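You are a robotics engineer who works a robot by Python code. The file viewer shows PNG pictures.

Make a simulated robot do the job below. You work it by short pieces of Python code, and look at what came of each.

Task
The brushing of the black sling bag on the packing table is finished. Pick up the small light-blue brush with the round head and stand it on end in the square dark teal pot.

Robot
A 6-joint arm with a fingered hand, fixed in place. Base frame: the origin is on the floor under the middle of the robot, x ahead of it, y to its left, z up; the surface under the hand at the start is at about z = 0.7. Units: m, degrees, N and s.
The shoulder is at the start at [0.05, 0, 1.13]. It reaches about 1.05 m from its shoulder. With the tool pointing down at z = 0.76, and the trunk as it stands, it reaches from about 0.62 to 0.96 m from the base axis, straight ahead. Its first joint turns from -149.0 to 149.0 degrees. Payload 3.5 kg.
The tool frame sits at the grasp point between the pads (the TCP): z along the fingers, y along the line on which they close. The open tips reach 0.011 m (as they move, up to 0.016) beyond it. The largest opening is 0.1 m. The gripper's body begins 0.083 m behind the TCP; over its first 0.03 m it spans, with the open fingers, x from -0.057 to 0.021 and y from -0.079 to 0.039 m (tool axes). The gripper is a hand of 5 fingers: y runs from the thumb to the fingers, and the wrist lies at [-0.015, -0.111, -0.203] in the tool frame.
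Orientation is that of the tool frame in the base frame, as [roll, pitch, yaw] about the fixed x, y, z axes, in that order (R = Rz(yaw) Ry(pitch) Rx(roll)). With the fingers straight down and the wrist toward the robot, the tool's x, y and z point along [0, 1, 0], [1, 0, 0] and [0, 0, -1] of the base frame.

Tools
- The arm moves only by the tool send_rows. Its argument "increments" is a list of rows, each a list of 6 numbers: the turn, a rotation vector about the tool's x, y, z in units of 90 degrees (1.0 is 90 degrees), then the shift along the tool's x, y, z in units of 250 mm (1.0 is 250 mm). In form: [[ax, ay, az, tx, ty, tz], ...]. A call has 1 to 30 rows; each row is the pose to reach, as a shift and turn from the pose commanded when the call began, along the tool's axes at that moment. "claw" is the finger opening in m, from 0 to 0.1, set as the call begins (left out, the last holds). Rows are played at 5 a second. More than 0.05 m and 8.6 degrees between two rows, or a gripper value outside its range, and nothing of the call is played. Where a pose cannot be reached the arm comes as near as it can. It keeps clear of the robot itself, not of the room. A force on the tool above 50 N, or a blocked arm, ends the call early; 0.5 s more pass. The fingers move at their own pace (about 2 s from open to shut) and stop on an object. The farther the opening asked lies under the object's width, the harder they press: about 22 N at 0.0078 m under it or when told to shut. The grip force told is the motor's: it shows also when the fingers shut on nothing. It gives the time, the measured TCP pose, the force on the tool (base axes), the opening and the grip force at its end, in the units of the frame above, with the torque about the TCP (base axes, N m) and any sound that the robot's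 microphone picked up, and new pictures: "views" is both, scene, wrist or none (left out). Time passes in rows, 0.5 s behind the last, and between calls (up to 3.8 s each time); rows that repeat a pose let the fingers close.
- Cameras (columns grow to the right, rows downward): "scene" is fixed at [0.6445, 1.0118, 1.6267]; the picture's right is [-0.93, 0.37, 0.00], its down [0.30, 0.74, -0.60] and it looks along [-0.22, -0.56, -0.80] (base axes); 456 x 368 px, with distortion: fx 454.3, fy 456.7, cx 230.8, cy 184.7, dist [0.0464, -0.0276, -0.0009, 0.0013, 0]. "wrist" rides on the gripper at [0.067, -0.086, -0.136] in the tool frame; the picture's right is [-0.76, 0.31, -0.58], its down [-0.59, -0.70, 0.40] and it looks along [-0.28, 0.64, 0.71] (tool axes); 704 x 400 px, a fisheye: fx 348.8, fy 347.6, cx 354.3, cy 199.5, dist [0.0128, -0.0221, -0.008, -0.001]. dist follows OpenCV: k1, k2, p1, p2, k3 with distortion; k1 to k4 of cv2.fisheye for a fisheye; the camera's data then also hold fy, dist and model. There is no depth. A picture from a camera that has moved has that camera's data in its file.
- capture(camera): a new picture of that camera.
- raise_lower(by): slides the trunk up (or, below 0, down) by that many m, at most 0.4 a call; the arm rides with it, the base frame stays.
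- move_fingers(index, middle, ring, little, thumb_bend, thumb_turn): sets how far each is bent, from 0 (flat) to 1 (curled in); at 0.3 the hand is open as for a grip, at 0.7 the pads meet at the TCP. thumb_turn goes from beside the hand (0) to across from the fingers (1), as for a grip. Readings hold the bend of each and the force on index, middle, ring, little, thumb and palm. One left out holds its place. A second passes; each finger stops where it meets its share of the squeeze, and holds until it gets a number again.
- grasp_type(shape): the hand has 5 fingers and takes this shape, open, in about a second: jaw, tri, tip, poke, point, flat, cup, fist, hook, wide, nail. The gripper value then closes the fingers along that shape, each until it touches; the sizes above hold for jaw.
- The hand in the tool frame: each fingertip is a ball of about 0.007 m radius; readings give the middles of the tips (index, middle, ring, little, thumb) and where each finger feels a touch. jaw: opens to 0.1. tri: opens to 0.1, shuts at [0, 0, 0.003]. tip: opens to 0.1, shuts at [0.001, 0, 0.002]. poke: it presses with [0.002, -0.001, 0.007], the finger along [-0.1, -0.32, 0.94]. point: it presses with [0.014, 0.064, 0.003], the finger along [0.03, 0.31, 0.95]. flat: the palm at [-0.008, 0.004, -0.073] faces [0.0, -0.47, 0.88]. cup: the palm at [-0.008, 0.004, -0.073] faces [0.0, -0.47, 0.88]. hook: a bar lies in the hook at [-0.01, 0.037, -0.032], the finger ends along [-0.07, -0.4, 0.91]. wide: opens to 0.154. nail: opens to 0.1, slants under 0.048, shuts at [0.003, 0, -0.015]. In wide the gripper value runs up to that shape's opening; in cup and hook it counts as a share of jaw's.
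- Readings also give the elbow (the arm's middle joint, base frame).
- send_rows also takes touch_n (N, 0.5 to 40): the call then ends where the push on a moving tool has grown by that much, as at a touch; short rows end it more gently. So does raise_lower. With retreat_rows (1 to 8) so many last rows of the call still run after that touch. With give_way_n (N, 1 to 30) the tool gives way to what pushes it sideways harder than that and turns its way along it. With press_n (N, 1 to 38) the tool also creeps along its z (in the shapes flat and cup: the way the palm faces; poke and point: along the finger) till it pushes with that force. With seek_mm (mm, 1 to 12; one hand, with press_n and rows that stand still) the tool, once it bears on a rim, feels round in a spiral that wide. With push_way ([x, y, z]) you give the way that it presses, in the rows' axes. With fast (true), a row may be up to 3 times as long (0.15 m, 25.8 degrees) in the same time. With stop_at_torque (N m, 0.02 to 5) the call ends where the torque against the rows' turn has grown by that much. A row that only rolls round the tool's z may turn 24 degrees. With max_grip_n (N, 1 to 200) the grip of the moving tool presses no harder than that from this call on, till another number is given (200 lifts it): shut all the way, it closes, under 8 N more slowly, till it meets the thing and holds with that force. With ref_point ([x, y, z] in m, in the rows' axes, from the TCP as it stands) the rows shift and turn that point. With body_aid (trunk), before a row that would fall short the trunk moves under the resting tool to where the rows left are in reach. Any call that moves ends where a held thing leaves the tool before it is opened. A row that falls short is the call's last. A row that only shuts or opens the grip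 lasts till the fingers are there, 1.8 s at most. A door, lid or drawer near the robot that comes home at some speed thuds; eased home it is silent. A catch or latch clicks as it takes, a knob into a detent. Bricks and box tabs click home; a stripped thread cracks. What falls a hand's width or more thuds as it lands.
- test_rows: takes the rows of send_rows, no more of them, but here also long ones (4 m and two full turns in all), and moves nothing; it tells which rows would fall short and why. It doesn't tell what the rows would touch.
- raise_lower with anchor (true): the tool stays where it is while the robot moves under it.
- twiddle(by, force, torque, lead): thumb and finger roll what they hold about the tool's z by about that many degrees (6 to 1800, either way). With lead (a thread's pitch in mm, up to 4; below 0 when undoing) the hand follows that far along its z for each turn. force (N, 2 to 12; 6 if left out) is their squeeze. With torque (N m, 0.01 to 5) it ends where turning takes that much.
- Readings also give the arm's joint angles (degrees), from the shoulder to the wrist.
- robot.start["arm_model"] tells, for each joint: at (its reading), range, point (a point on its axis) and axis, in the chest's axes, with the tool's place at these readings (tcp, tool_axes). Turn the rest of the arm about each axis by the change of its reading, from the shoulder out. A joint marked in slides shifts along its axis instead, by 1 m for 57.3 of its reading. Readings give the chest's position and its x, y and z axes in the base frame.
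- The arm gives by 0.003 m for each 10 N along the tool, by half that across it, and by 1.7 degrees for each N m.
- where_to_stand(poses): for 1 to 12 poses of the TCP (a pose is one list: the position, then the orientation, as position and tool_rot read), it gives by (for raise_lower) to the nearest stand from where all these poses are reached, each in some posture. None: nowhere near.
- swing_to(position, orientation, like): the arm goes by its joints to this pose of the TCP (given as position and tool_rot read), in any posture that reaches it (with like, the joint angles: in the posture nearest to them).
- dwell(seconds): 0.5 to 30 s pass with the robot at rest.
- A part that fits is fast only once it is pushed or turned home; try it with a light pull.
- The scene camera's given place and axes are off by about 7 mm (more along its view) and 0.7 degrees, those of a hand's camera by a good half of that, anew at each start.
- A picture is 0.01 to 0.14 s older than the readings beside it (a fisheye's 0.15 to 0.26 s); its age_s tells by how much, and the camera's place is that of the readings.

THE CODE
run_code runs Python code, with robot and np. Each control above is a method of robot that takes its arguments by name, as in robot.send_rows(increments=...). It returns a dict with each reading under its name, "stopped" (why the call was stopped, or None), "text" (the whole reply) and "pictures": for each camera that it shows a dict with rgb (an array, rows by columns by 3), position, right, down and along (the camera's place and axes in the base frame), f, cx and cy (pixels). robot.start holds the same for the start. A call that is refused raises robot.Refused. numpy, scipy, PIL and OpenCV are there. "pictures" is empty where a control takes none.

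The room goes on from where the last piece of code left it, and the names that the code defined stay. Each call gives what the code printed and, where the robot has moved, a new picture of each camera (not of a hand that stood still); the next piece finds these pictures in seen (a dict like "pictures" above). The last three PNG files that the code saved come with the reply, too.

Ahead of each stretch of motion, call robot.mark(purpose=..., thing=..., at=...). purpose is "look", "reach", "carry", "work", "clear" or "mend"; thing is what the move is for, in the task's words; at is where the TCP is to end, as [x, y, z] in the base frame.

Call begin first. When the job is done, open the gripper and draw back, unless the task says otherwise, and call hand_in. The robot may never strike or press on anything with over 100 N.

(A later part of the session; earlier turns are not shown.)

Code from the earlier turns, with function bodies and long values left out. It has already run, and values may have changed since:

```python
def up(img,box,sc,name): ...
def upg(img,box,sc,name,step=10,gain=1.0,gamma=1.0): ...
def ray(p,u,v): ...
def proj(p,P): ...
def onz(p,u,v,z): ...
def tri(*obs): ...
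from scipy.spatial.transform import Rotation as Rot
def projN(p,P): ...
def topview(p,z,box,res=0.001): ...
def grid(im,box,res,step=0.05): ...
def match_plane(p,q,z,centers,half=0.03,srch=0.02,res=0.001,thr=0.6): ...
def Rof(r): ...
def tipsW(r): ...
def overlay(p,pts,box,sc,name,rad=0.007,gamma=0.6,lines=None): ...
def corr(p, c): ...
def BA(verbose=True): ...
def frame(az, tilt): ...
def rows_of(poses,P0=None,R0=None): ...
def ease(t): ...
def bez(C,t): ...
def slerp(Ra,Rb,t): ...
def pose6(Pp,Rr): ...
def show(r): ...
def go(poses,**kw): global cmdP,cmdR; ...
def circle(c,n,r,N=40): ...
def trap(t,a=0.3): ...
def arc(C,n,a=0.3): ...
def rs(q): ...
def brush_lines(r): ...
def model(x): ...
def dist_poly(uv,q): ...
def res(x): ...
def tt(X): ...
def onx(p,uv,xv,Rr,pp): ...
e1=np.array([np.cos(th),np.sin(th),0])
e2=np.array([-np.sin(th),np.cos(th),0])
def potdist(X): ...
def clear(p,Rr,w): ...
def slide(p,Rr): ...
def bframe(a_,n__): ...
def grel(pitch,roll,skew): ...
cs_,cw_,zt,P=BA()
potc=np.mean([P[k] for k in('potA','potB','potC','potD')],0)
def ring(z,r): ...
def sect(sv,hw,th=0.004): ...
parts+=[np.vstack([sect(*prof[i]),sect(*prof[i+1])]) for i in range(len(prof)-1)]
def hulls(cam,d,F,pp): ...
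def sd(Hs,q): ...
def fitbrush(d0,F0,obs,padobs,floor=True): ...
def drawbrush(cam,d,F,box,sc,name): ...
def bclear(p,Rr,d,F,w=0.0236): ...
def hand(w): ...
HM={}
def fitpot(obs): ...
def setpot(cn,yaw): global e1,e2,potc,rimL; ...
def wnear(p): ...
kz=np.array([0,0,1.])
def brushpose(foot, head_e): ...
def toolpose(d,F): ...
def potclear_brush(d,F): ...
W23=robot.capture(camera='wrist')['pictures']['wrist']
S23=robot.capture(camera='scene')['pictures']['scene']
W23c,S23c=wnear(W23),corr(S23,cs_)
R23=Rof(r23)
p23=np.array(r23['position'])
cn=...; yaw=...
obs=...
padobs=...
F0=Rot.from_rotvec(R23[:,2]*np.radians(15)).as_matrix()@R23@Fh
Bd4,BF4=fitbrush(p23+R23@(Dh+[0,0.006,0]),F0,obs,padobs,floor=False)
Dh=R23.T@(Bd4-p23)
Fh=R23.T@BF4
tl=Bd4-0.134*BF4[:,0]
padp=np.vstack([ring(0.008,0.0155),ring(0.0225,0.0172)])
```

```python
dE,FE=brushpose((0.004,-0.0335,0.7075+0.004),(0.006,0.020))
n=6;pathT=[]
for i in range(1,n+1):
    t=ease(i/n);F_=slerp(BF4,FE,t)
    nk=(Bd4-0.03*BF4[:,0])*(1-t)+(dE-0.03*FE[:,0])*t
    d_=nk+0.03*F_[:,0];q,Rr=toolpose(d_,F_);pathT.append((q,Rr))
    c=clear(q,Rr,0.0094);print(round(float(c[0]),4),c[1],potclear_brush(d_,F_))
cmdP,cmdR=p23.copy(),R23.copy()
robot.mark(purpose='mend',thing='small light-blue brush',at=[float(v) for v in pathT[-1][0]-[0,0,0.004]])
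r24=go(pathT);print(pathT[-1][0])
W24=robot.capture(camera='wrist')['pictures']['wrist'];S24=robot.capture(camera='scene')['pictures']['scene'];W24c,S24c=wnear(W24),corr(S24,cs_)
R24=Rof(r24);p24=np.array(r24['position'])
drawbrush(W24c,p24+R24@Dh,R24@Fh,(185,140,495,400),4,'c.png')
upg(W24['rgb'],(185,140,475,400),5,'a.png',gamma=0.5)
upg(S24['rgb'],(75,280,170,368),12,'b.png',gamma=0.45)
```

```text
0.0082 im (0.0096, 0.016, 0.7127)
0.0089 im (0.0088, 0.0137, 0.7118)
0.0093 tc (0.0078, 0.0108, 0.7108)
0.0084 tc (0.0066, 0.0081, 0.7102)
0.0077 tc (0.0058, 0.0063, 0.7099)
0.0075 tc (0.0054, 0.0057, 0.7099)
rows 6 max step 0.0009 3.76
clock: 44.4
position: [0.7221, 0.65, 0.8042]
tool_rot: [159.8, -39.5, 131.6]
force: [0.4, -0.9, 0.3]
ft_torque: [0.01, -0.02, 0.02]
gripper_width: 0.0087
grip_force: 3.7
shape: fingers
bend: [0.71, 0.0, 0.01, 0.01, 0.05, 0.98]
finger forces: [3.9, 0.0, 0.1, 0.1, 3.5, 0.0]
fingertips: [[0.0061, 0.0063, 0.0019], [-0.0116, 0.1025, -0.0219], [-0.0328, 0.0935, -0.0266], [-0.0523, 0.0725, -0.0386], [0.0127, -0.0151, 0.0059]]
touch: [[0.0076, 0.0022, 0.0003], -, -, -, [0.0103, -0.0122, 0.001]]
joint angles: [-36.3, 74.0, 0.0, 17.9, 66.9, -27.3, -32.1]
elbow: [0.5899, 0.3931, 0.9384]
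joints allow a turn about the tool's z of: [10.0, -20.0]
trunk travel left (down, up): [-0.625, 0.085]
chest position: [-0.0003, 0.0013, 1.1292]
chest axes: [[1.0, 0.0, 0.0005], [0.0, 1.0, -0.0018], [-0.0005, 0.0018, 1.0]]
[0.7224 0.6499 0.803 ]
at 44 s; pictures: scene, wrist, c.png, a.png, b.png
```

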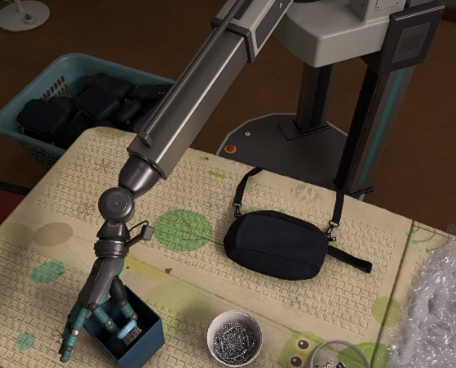

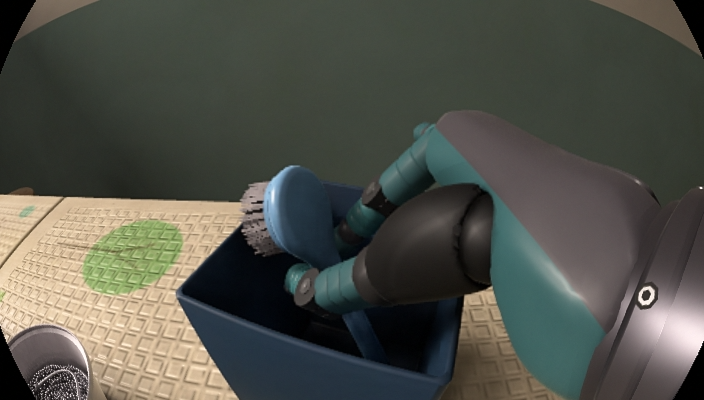

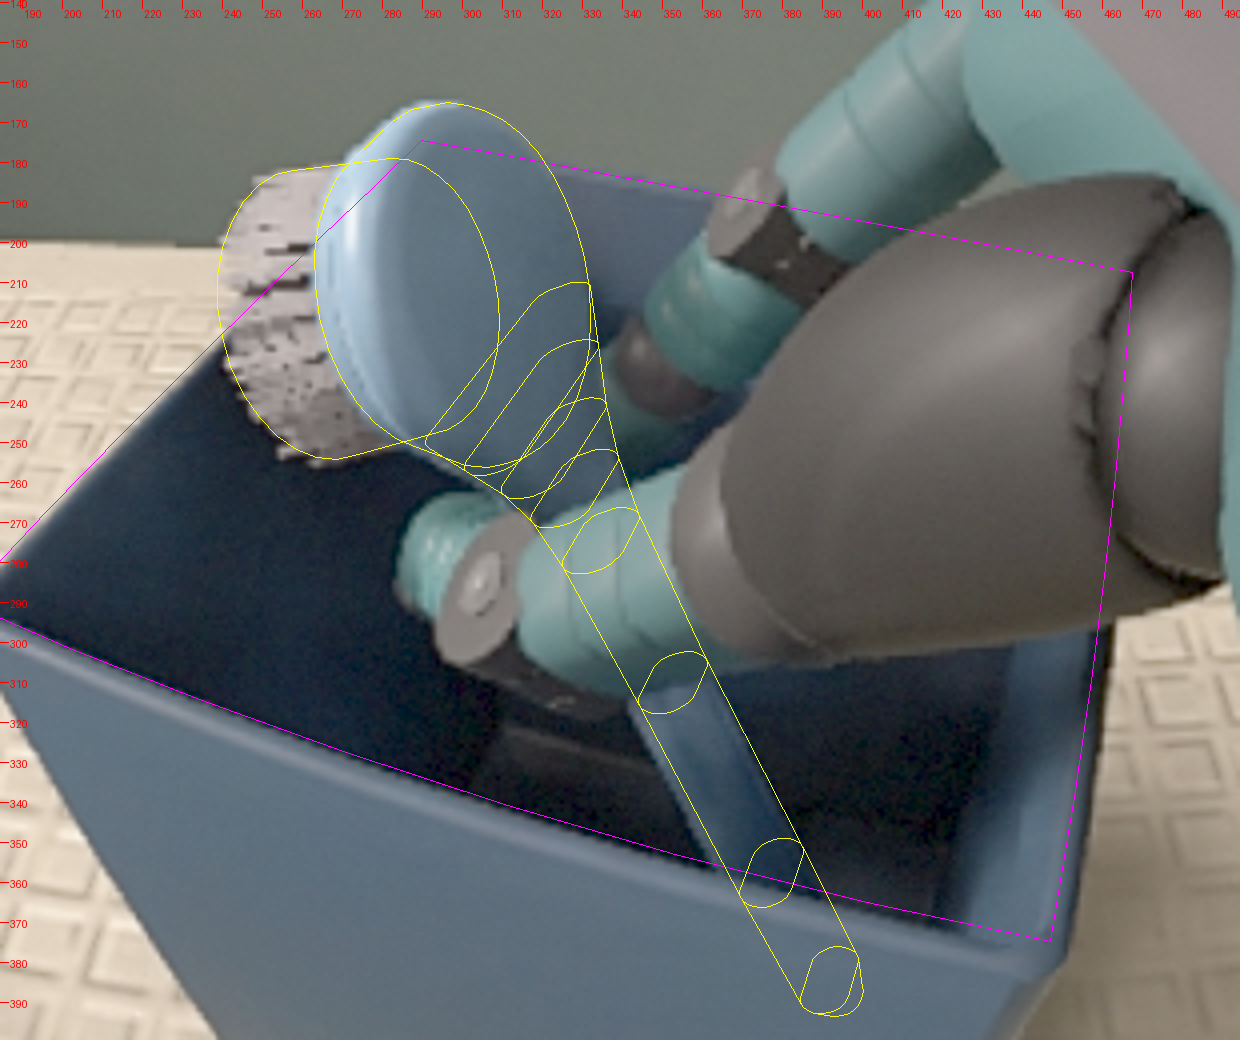

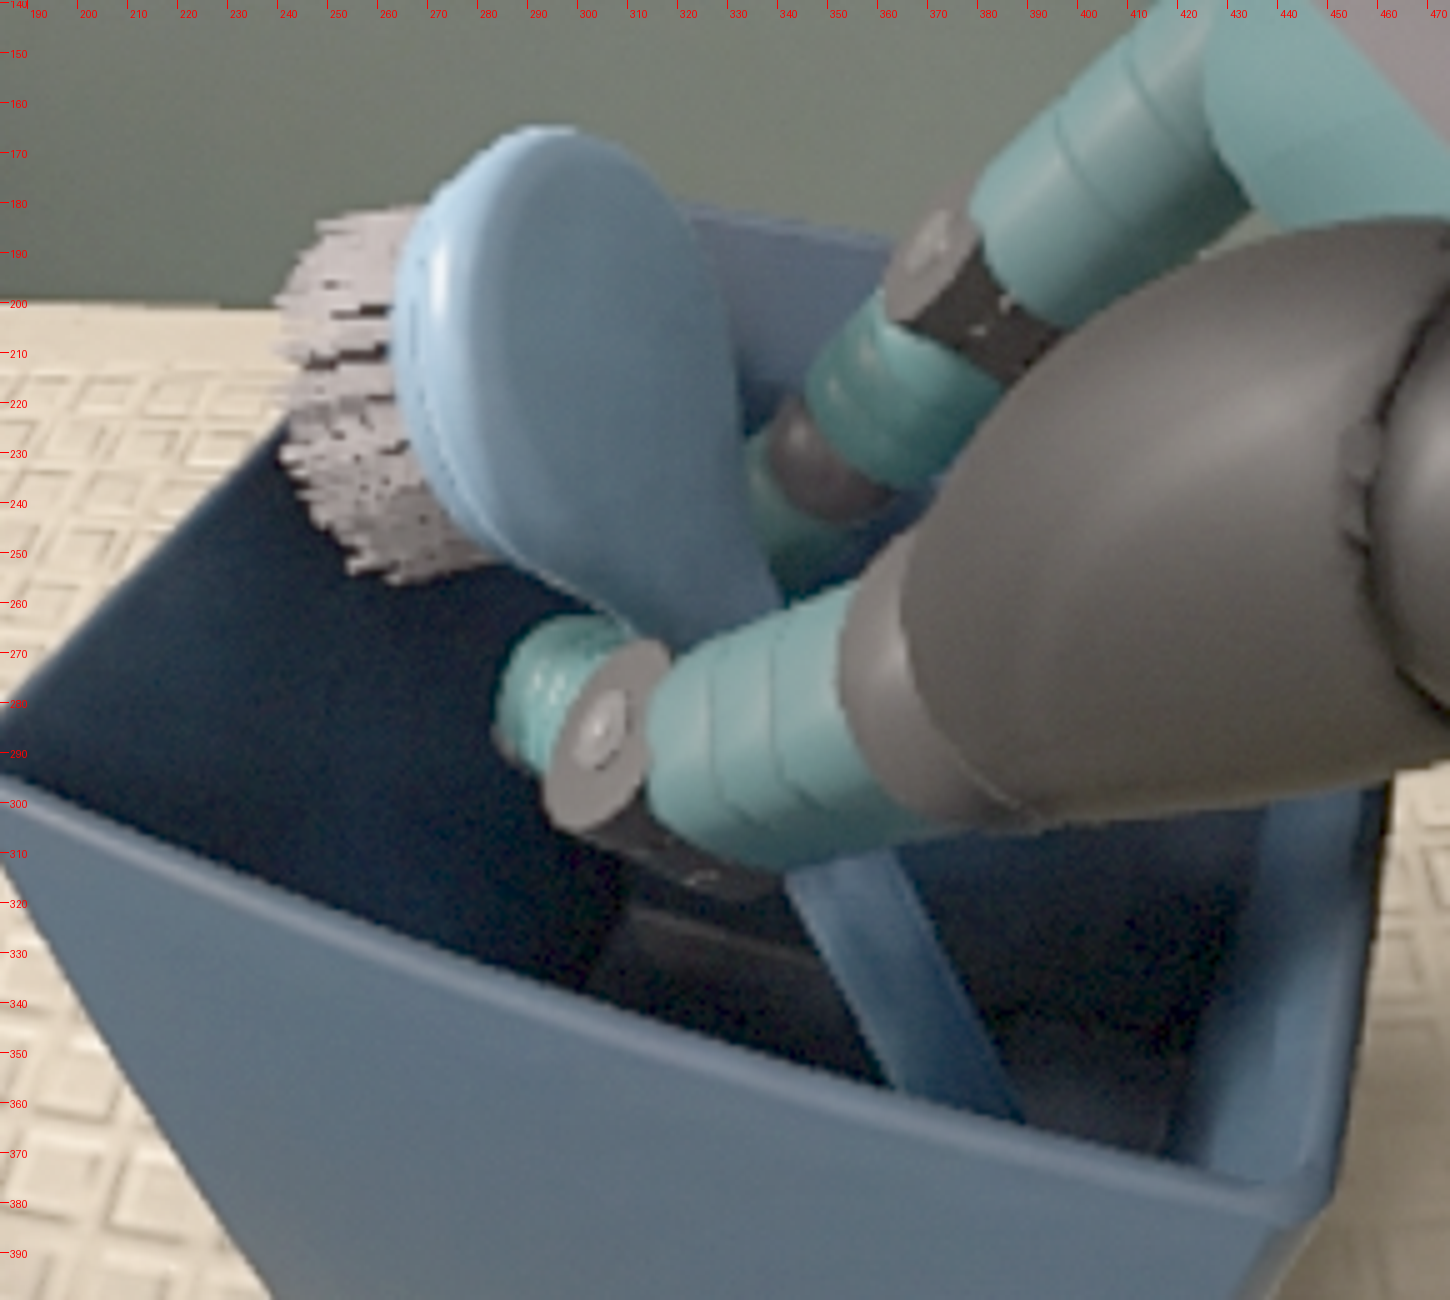

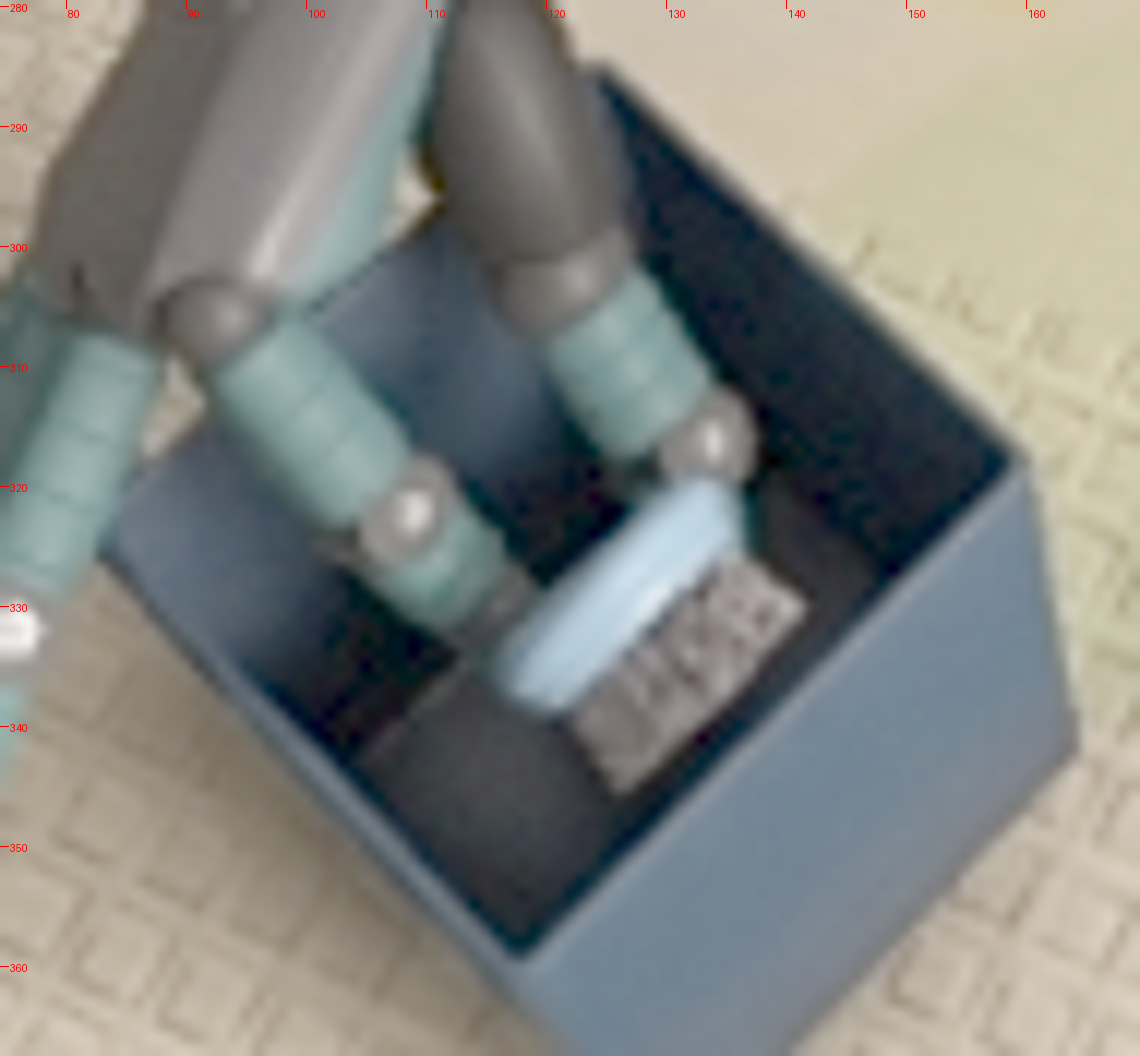

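```python
def intool(cam,p,Rr):
    q=dict(cam);q['position']=Rr.T@(cam['position']-p)
    for k in('right','down','along'): q[k]=Rr.T@cam[k]
    return q
obsJ=[(intool(obs[0][0],p23,R23),obs[0][1],1.2),(intool(S23c,p23,R23),obs[1][1],0.6),
      (intool(S24c,p24,R24),[(115.3,334.5),(117.5,338),(120,339.2),(118.5,330.5),(124,325),(130,320),(133,319),(136,322)],0.6)]
padJ=[(intool(W23c,p23,R23),padobs[0][1],2.0),(intool(S23c,p23,R23),padobs[1][1],0.7),(intool(S24c,p24,R24),[(126.3,345.5),(133,339),(141.5,330),(123,342),(139,327.5)],0.7)]
Dh2,Fh2=fitbrush(Dh,Fh,obsJ,padJ,floor=False)
print(Dh,Dh2,np.degrees(Rot.from_matrix(Fh.T@Fh2).as_rotvec()))
Dh,Fh=Dh2,Fh2
Bd5,BF5=p24+R24@Dh,R24@Fh
tl=Bd5-0.134*BF5[:,0];print('tail',(tl-potc)@e1,(tl-potc)@e2,tl[2],'head',(Bd5-potc)@e1,(Bd5-potc)@e2,Bd5[2],'y axis',BF5[:,1]@e1,BF5[:,1]@e2,BF5[2,1],'lean',np.degrees(np.arccos(BF5[2,0])))
print(potclear_brush(Bd5,BF5),clear(p24,R24,0.0094))
drawbrush(S24c,Bd5,BF5,(75,280,170,368),12,'b.png')
```

```text
cost 17.692821518787092 [-0.9 -0.6  0.6  1.4  1.   0.7  0.2  0.  -0.   0.3  0.2 -0.6  0.3  1.9
  1.9  0.9  1.1  0.4  0.4  1.4  0.5  0.7  0.7  0.9  0.2  1.   0.9  1.
 -0.   0.9  0.3  1.   1.2 -0.1  0.5 -0.5  0.3  2.3  0.9 -0.6 -1.5 -0.2
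  1.2  0.9  0.6  0.9  1.5 -0.6  1.2  0.9  1.1  1.2  1.1]
[ 0.032   0.0026 -0.0143] [ 0.0319  0.0028 -0.014 ] [ 0.0515 -0.6654  0.929 ]
tail 0.0022029681442157258 -0.033838686044204466 0.7127670743704307 head 0.006063965338883202 0.020077340505564804 0.8353809185388089 y axis 0.9995776344993383 -0.008130135069387338 -0.027900779782274572 lean 23.790198571711905
(0.0057, 0.0054, 0.7111) (np.float64(0.008095167697767176), 'tc')
at 44 s; pictures: b.png
```

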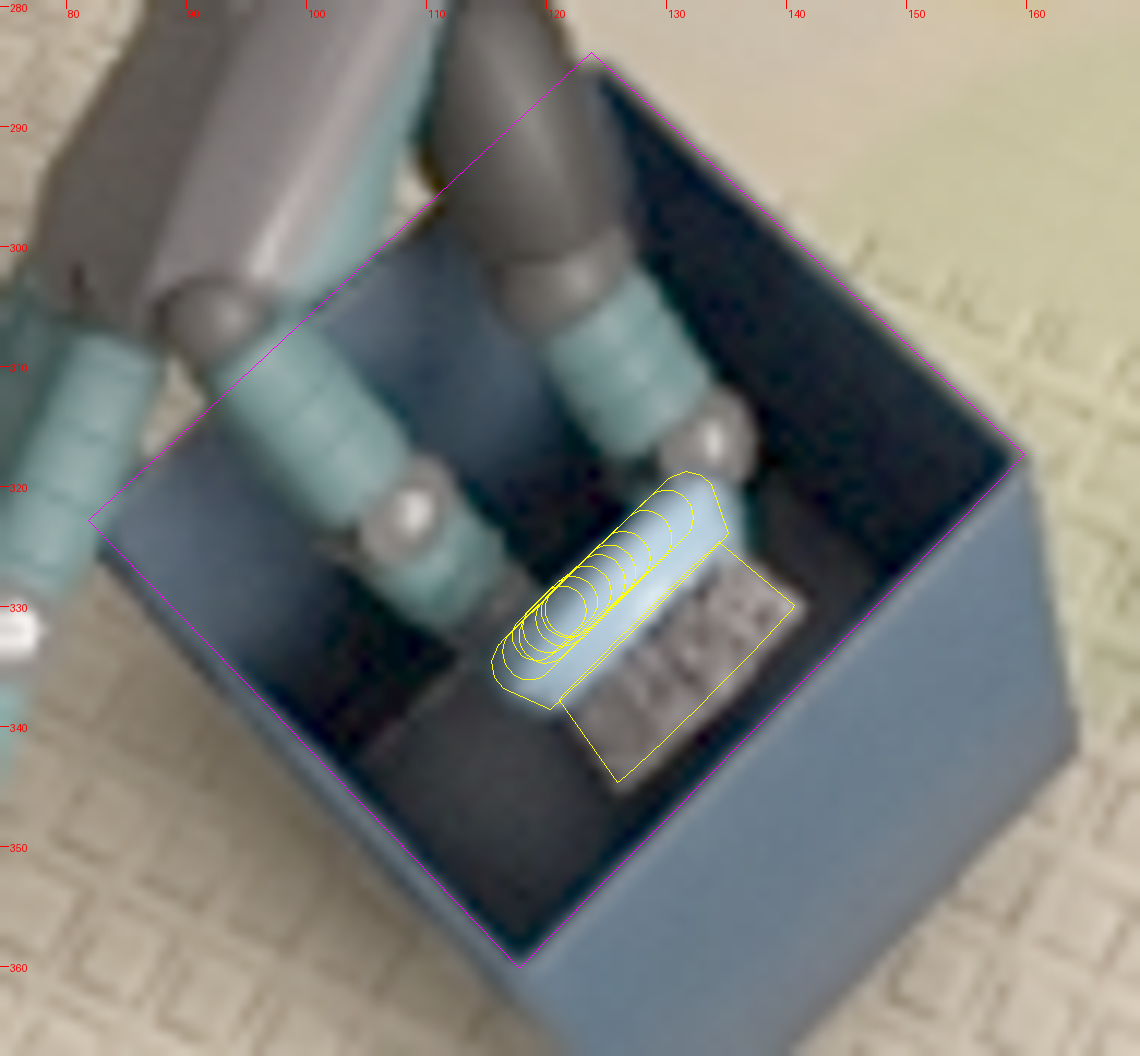

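```python
dE,FE=brushpose((0.004,-0.036,0.7070),(0.006,0.0224));qE,RE=toolpose(dE,FE)
print(qE,clear(qE,RE,0.0094),clear(qE,RE,0.02),potclear_brush(dE,FE),np.degrees(np.arccos(FE[2,0])))
cmdP,cmdR=p24.copy(),R24.copy();n=5
robot.mark(purpose='mend',thing='small light-blue brush',at=[float(v) for v in qE])
r25=go([(p24+(qE-p24)*i/n,slerp(R24,RE,i/n)) for i in range(1,n+1)],touch_n=1.5)
W25=robot.capture(camera='wrist')['pictures']['wrist'];S25=robot.capture(camera='scene')['pictures']['scene'];W25c,S25c=wnear(W25),corr(S25,cs_)
R25=Rof(r25);p25=np.array(r25['position'])
Bd6,BF6=p25+R25@Dh,R25@Fh;tl=Bd6-0.134*BF6[:,0];print('tail',(tl-potc)@e1,(tl-potc)@e2,tl[2],'head',(Bd6-potc)@e1,(Bd6-potc)@e2,Bd6[2],potclear_brush(Bd6,BF6))
drawbrush(W25c,Bd6,BF6,(175,140,495,400),4,'a.png')
upg(S25['rgb'],(75,280,170,368),12,'b.png',gamma=0.45)
```

```text
[0.7219 0.6513 0.7971] (np.float64(0.004361789119823054), 'tc') (np.float64(0.0041148976894260034), 'tc') (0.0002, 0.0031, 0.7052) 25.85380617363581
rows 5 max step 0.0015 0.45
clock: 45.6
position: [0.7226, 0.6501, 0.7959]
tool_rot: [159.5, -37.1, 131.8]
force: [-0.3, -0.3, 0.3]
ft_torque: [-0.03, -0.04, 0.0]
gripper_width: 0.0087
grip_force: 3.6
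shape: fingers
bend: [0.71, 0.0, 0.01, 0.01, 0.05, 0.98]
finger forces: [3.7, 0.0, 0.0, 0.0, 3.5, 0.0]
fingertips: [[0.0061, 0.0063, 0.0019], [-0.0116, 0.1025, -0.0219], [-0.0328, 0.0935, -0.0266], [-0.0523, 0.0725, -0.0386], [0.0127, -0.0151, 0.0059]]
touch: [[0.0066, 0.0023, 0.0018], -, -, -, [0.0097, -0.0122, 0.0001]]
joint angles: [-36.7, 73.8, 0.0, 18.0, 64.8, -26.1, -32.3]
elbow: [0.5849, 0.3988, 0.9382]
joints allow a turn about the tool's z of: [0.0, -20.0]
trunk travel left (down, up): [-0.625, 0.085]
chest position: [-0.0002, 0.0013, 1.1292]
chest axes: [[1.0, 0.0, 0.0005], [0.0, 1.0, -0.0018], [-0.0005, 0.0018, 1.0]]
tail 0.00401066945781497 -0.037567750554504675 0.7059611677516509 head 0.0061059281125178805 0.02115510862973859 0.8263905483047261 (0.001, 0.0015, 0.7042)
at 46 s; pictures: scene, wrist, a.png, b.png
```

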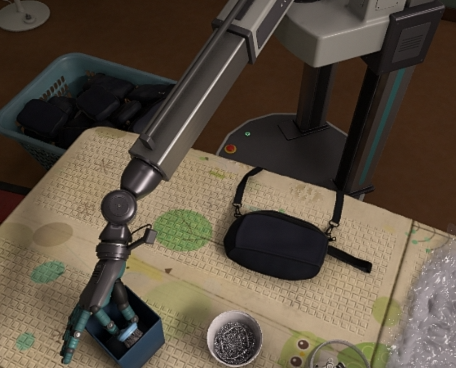

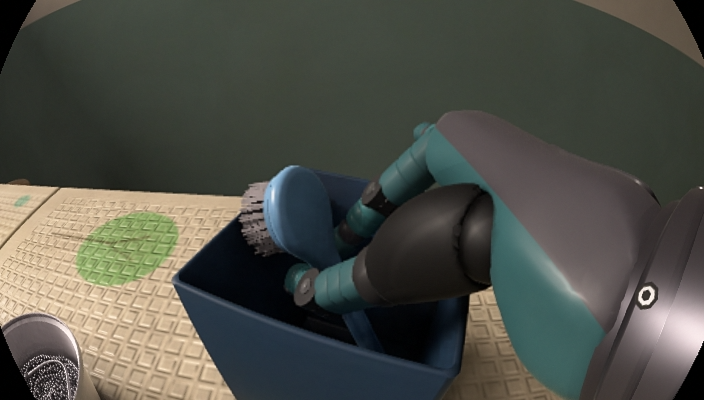

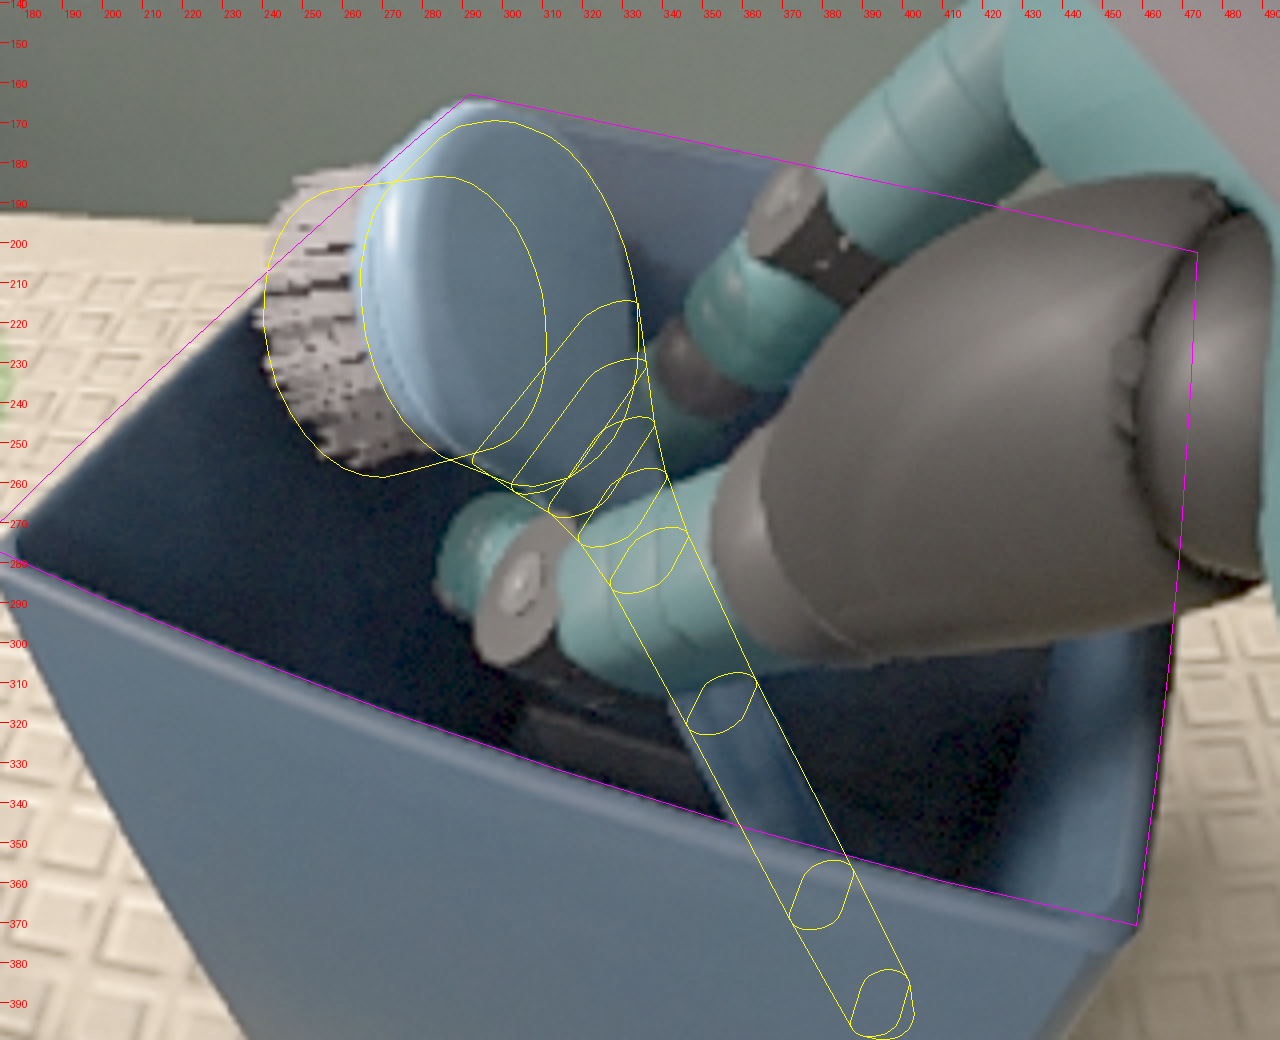

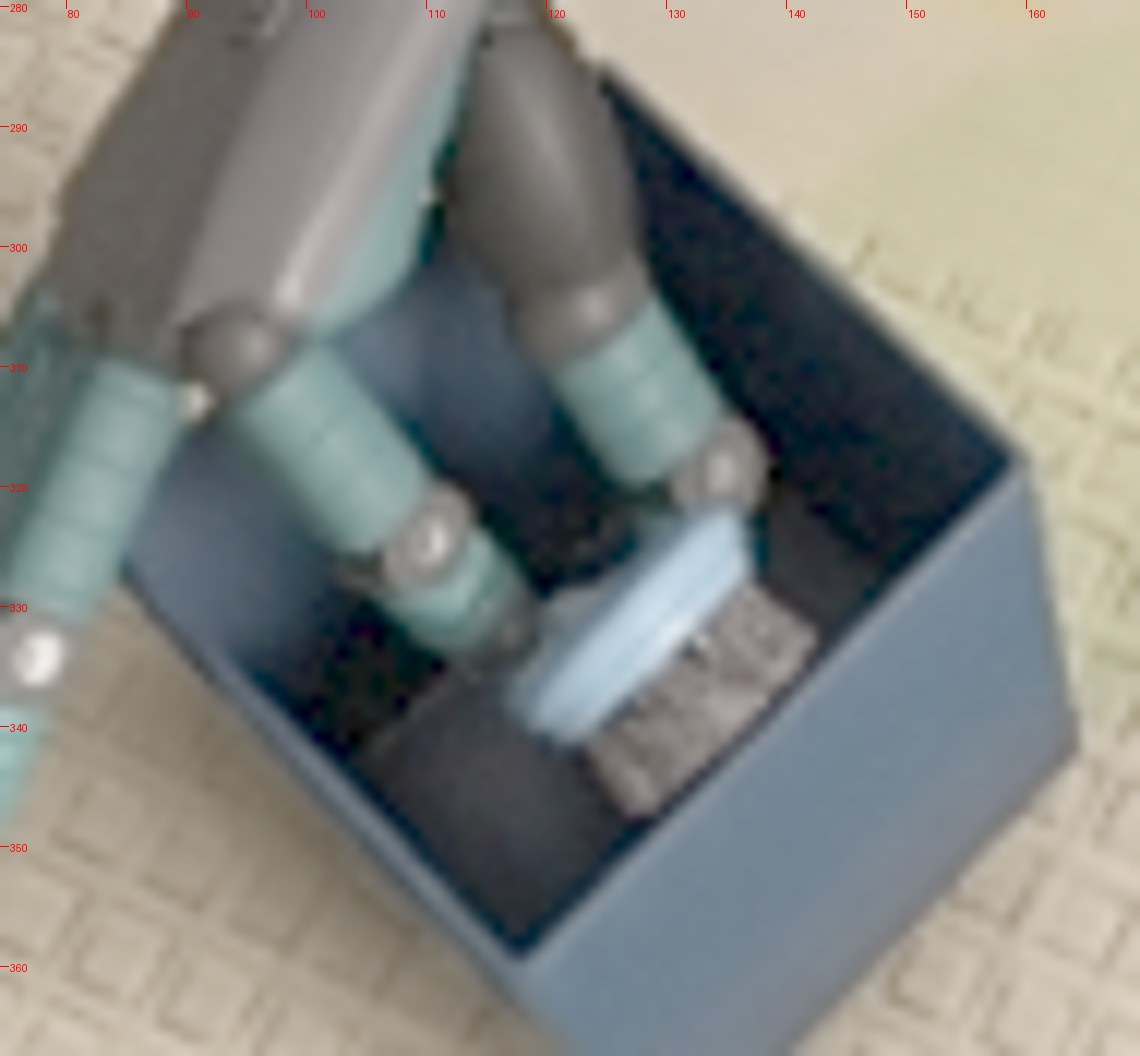

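```python
away=p25-0.10*R25[:,2]+np.array([0,0,0.12])
robot.mark(purpose='clear',thing='small light-blue brush',at=[float(v) for v in away])
r26=robot.move_fingers(index=0.68,thumb_bend=0.75,thumb_turn=0.95);print(r26['text'])
W26=robot.capture(camera='wrist')['pictures']['wrist'];S26=robot.capture(camera='scene')['pictures']['scene'];W26c,S26c=wnear(W26),corr(S26,cs_)
upg(W26['rgb'],(175,140,475,400),4,'a.png',gamma=0.5)
upg(S26['rgb'],(75,280,170,368),12,'b.png',gamma=0.45)
```

```text
clock: 46.8
position: [0.7216, 0.6507, 0.7962]
tool_rot: [159.5, -37.1, 131.8]
force: [0.0, -0.6, 0.4]
mean force: [-0.15, -0.3, -0.03]
ft_torque: [0.01, 0.03, 0.03]
gripper_width: 0.0224
grip_force: 0.0
shape: fingers
bend: [0.71, 0.0, 0.01, 0.01, 0.08, 1.0]
finger forces: [0.1, 0.0, 0.0, 0.0, 0.0, 0.1]
fingertips: [[0.006, 0.0064, 0.0021], [-0.0116, 0.1025, -0.0219], [-0.0328, 0.0935, -0.0266], [-0.0523, 0.0725, -0.0386], [0.0036, -0.0316, 0.0073]]
joint angles: [-36.7, 73.8, 0.0, 18.0, 64.9, -26.1, -32.3]
elbow: [0.5852, 0.3984, 0.9358]
trunk travel left (down, up): [-0.625, 0.085]
chest position: [-0.0003, 0.0013, 1.1292]
chest axes: [[1.0, 0.0, 0.0005], [0.0, 1.0, -0.0018], [-0.0005, 0.0018, 1.0]]
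at 47 s; pictures: scene, wrist, a.png, b.png
```

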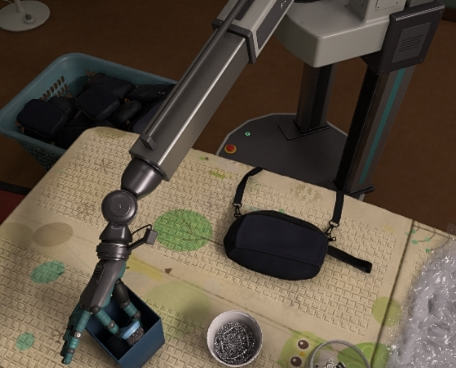

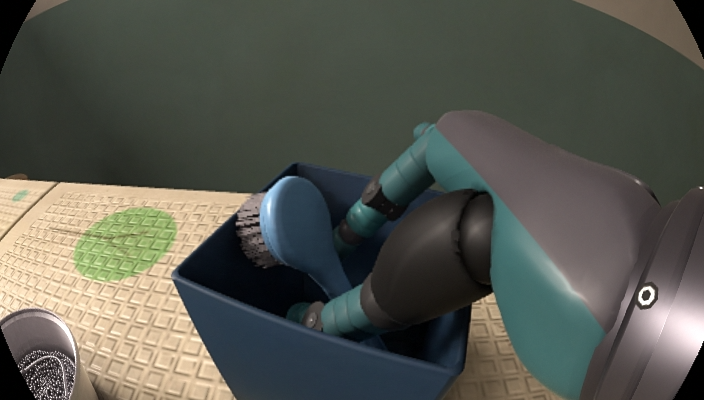

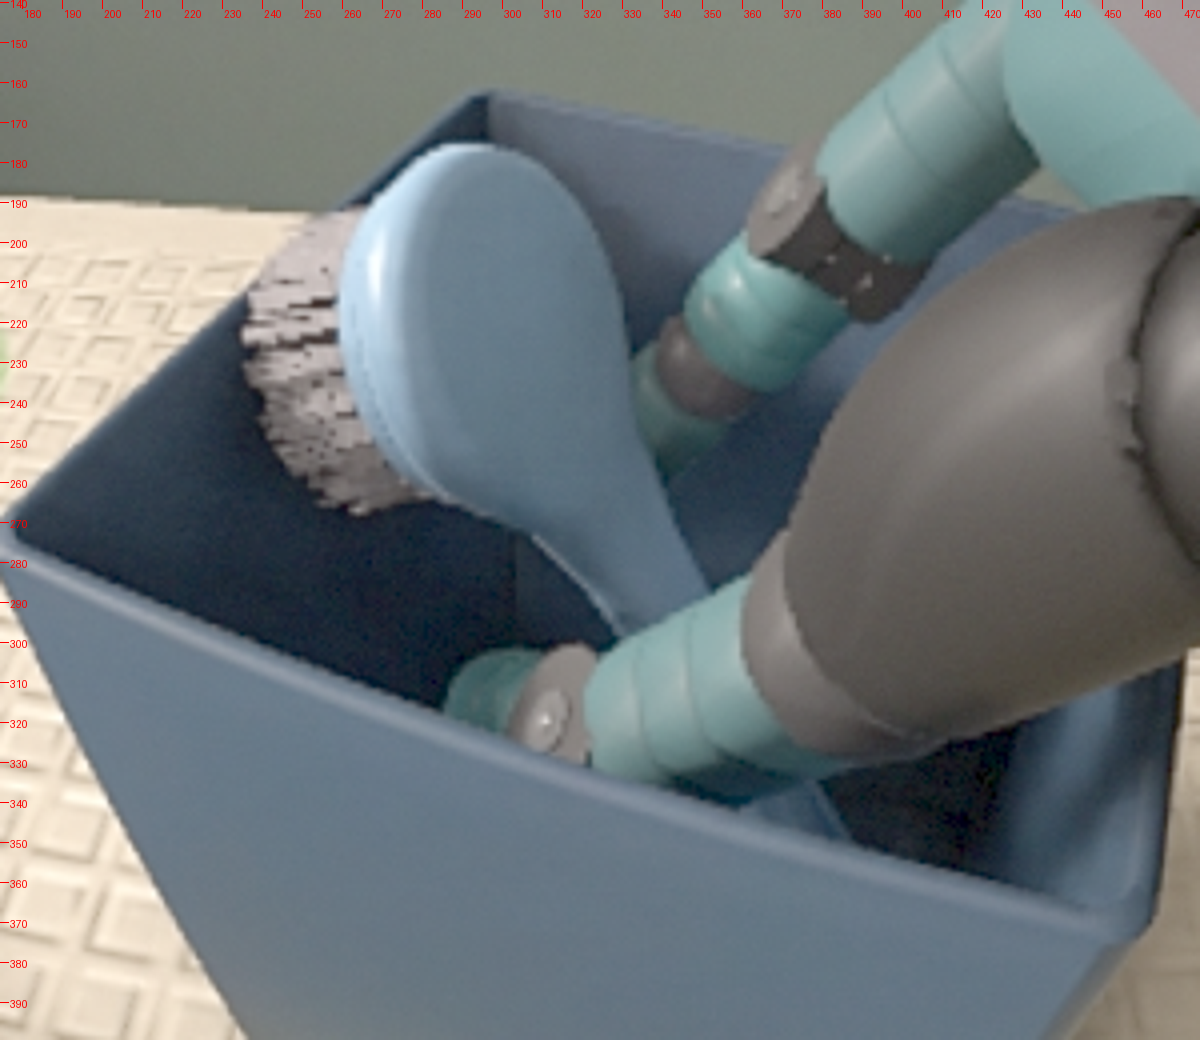

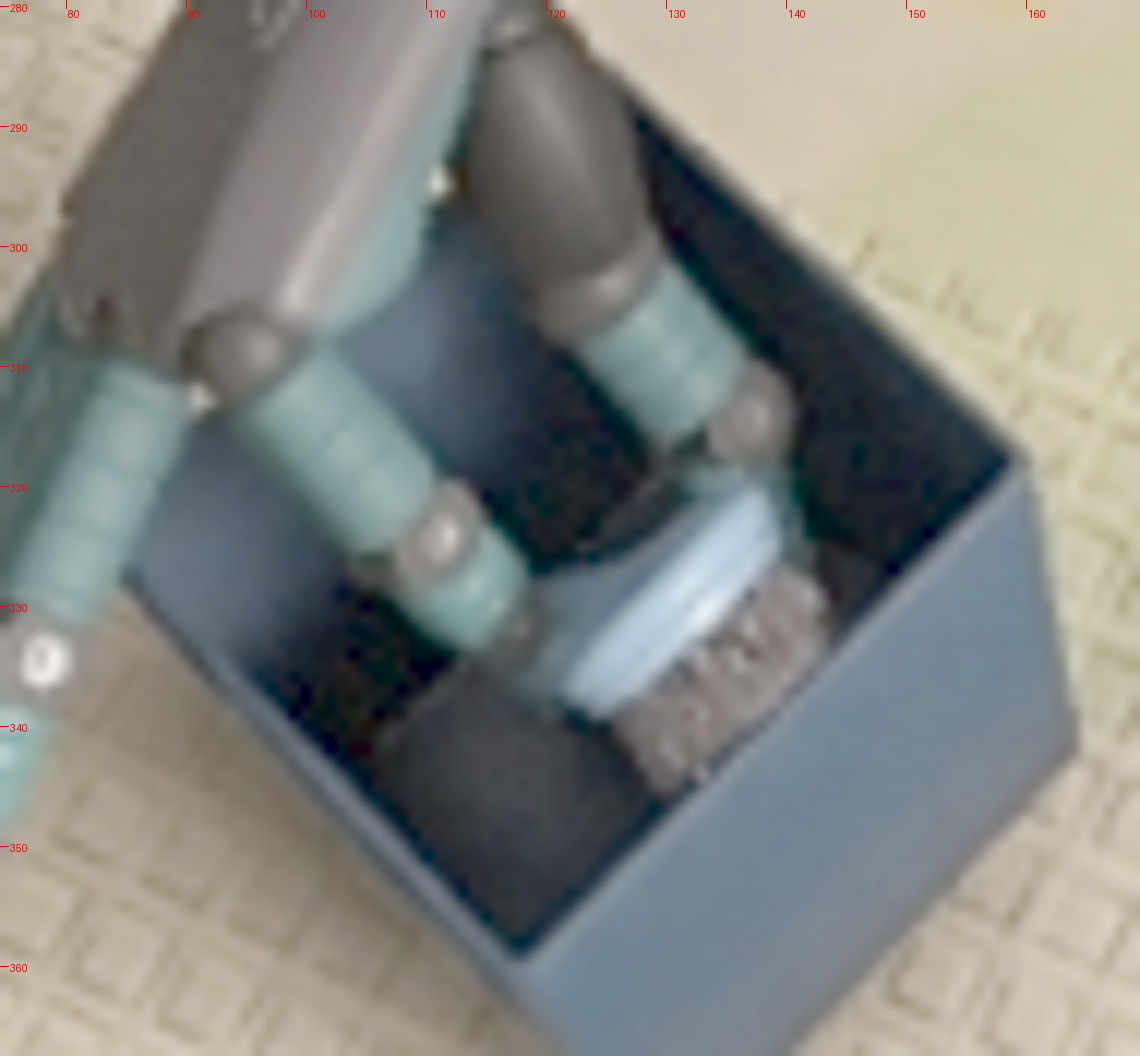

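```python
R26=Rof(r26);p26=np.array(r26['position'])
obs=[(W26c,[(259,214),(261,198),(269,186),(280,177.5),(291,175),(303,178),(316,189),(326,207),(331,232),(337,252),(344,272),(351,286),(262,234),(270,251),(281,262),(295,268),(309,275),(320,285),(330,298),(379,335),(387,349)],1.2),
     (S26c,[(120,336),(124,339.3),(137.5,320.5),(139.5,324),(128,324.5),(122,327.3)],0.7)]
padobs=[(W26c,[(236,222),(239,242),(252,262),(264,268),(245,199)],2.0),(S26c,[(130,345.5),(143.5,331),(127,342)],0.8)]
Bd7,BF7=fitbrush(Bd6-0.004*e1,BF6,obs,padobs)
tl=Bd7-0.134*BF7[:,0];print('tail',(tl-potc)@e1,(tl-potc)@e2,tl[2],'head',(Bd7-potc)@e1,(Bd7-potc)@e2,Bd7[2],'lean',np.degrees(np.arccos(BF7[2,0])),potclear_brush(Bd7,BF7))
drawbrush(W26c,Bd7,BF7,(175,140,495,400),4,'a.png');drawbrush(S26c,Bd7,BF7,(75,280,170,368),10,'b.png')
# hand as it is now
N,X,Rd=hand(0.0094);X=X.copy();X2=hand(0.046)[1]
for i,nm in enumerate(N):
    if nm in('tt','tm','tM','tc'): X[i]=X2[i]
    if nm in('it','im'): X[i]+=[0,-0.004,-0.001]
HM['now']=(N,X,Rd)
dense=[]
for q in parts[1:]:
    for t in np.linspace(0,1,8): dense.append(q[:32]*(1-t)+q[32:]*t)
allp=np.vstack([parts[0],padp]+dense)
print(R26)
for name,v in(('-z',-R26[:,2]),('-z+y',-R26[:,2]+0.25*R26[:,1]),('-z+y up',-R26[:,2]+0.25*R26[:,1]+0.4*kz),('back',-BF7[:,2]+0.3*R26[:,1]+0.3*kz)):
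    v=v/np.linalg.norm(v);print(name,v)
    print([(round(float(clear(p26+t*v,R26,'now')[0]),4),clear(p26+t*v,R26,'now')[1])+bclear(p26+t*v,R26,Bd7,BF7,'now') for t in(0,0.004,0.008,0.014,0.02,0.03,0.04,0.05,0.06,0.08)])
```

```text
cost 6.95516595573838 [-0.8  0.7  1.4  0.5  0.3  0.1 -0.1  0.2 -0.8  0.8  0.6  0.5 -1.1 -0.6
  0.4  1.   0.8  0.9  0.7  0.2 -0.1 -0.9  0.4  0.4  1.4 -0.3 -0.5 -0.9
 -0.7 -0.3  0.5 -0.6  0.7 -0.5  0.4 -0.3]
tail 0.004608549909160586 -0.04205005245461977 0.7068674777950894 head 0.0012341481846563323 0.021241640121226497 0.8249300673985968 lean 28.229007054059014 (-0.0002, -0.0029, 0.705)
[[-0.5316  0.8391 -0.1155]
 [ 0.5946  0.4668  0.6546]
 [ 0.6032  0.2793 -0.7471]]
-z [ 0.1155 -0.6546  0.7471]
[(0.0029, 'tc', 0.0003, 'it'), (0.0037, 'tc', -0.001, 'it'), (0.0054, 'tc', -0.002, 'it'), (0.0075, 'tM', -0.0008, 'it'), (0.0064, 'tM', 0.0031, 'it'), (0.0084, 'tm', 0.0118, 'it'), (0.0076, 'tm', 0.0188, 'tt'), (0.0077, 'tm', 0.0259, 'tt'), (0.0088, 'tt', 0.0338, 'tt'), (0.0103, 'tt', 0.0511, 'tt')]
-z+y [ 0.3156 -0.5219  0.7925]
[(0.0029, 'tc', 0.0003, 'it'), (0.0039, 'tc', -0.0002, 'it'), (0.0058, 'tc', -0.0006, 'it'), (0.008, 'tM', 0.001, 'it'), (0.0074, 'tM', 0.0042, 'tt'), (0.0099, 'tm', 0.0075, 'tt'), (0.0105, 'tm', 0.0136, 'tt'), (0.0109, 'tm', 0.0213, 'tt'), (0.012, 'tt', 0.0297, 'tt'), (0.0145, 'tt', 0.0475, 'tt')]
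-z+y up [ 0.2375 -0.3927  0.8885]
[(0.0029, 'tc', 0.0003, 'it'), (0.0046, 'tc', -0.0006, 'it'), (0.007, 'tc', -0.0014, 'it'), (0.0105, 'tM', -0.0008, 'it'), (0.011, 'tM', 0.0022, 'it'), (0.015, 'tM', 0.0042, 'tt'), (0.0174, 'tm', 0.0091, 'tt'), (0.0198, 'tm', 0.0162, 'tt'), (0.0225, 'tm', 0.0241, 'tt'), (0.0278, 'tt', 0.0405, 'tt')]
back [ 0.5313 -0.505   0.6802]
[(0.0029, 'tc', 0.0003, 'it'), (0.0034, 'tc', 0.0007, 'it'), (0.0048, 'tc', 0.0014, 'it'), (0.0064, 'tM', 0.0017, 'tt'), (0.0047, 'tM', 0.0011, 'tt'), (0.0058, 'tm', 0.0052, 'tt'), (0.005, 'tm', 0.0128, 'tt'), (0.0041, 'tm', 0.0215, 'tt'), (0.0038, 'tt', 0.0307, 'tt'), (0.0035, 'tt', 0.0495, 'tt')]
at 47 s; pictures: a.png, b.png
```

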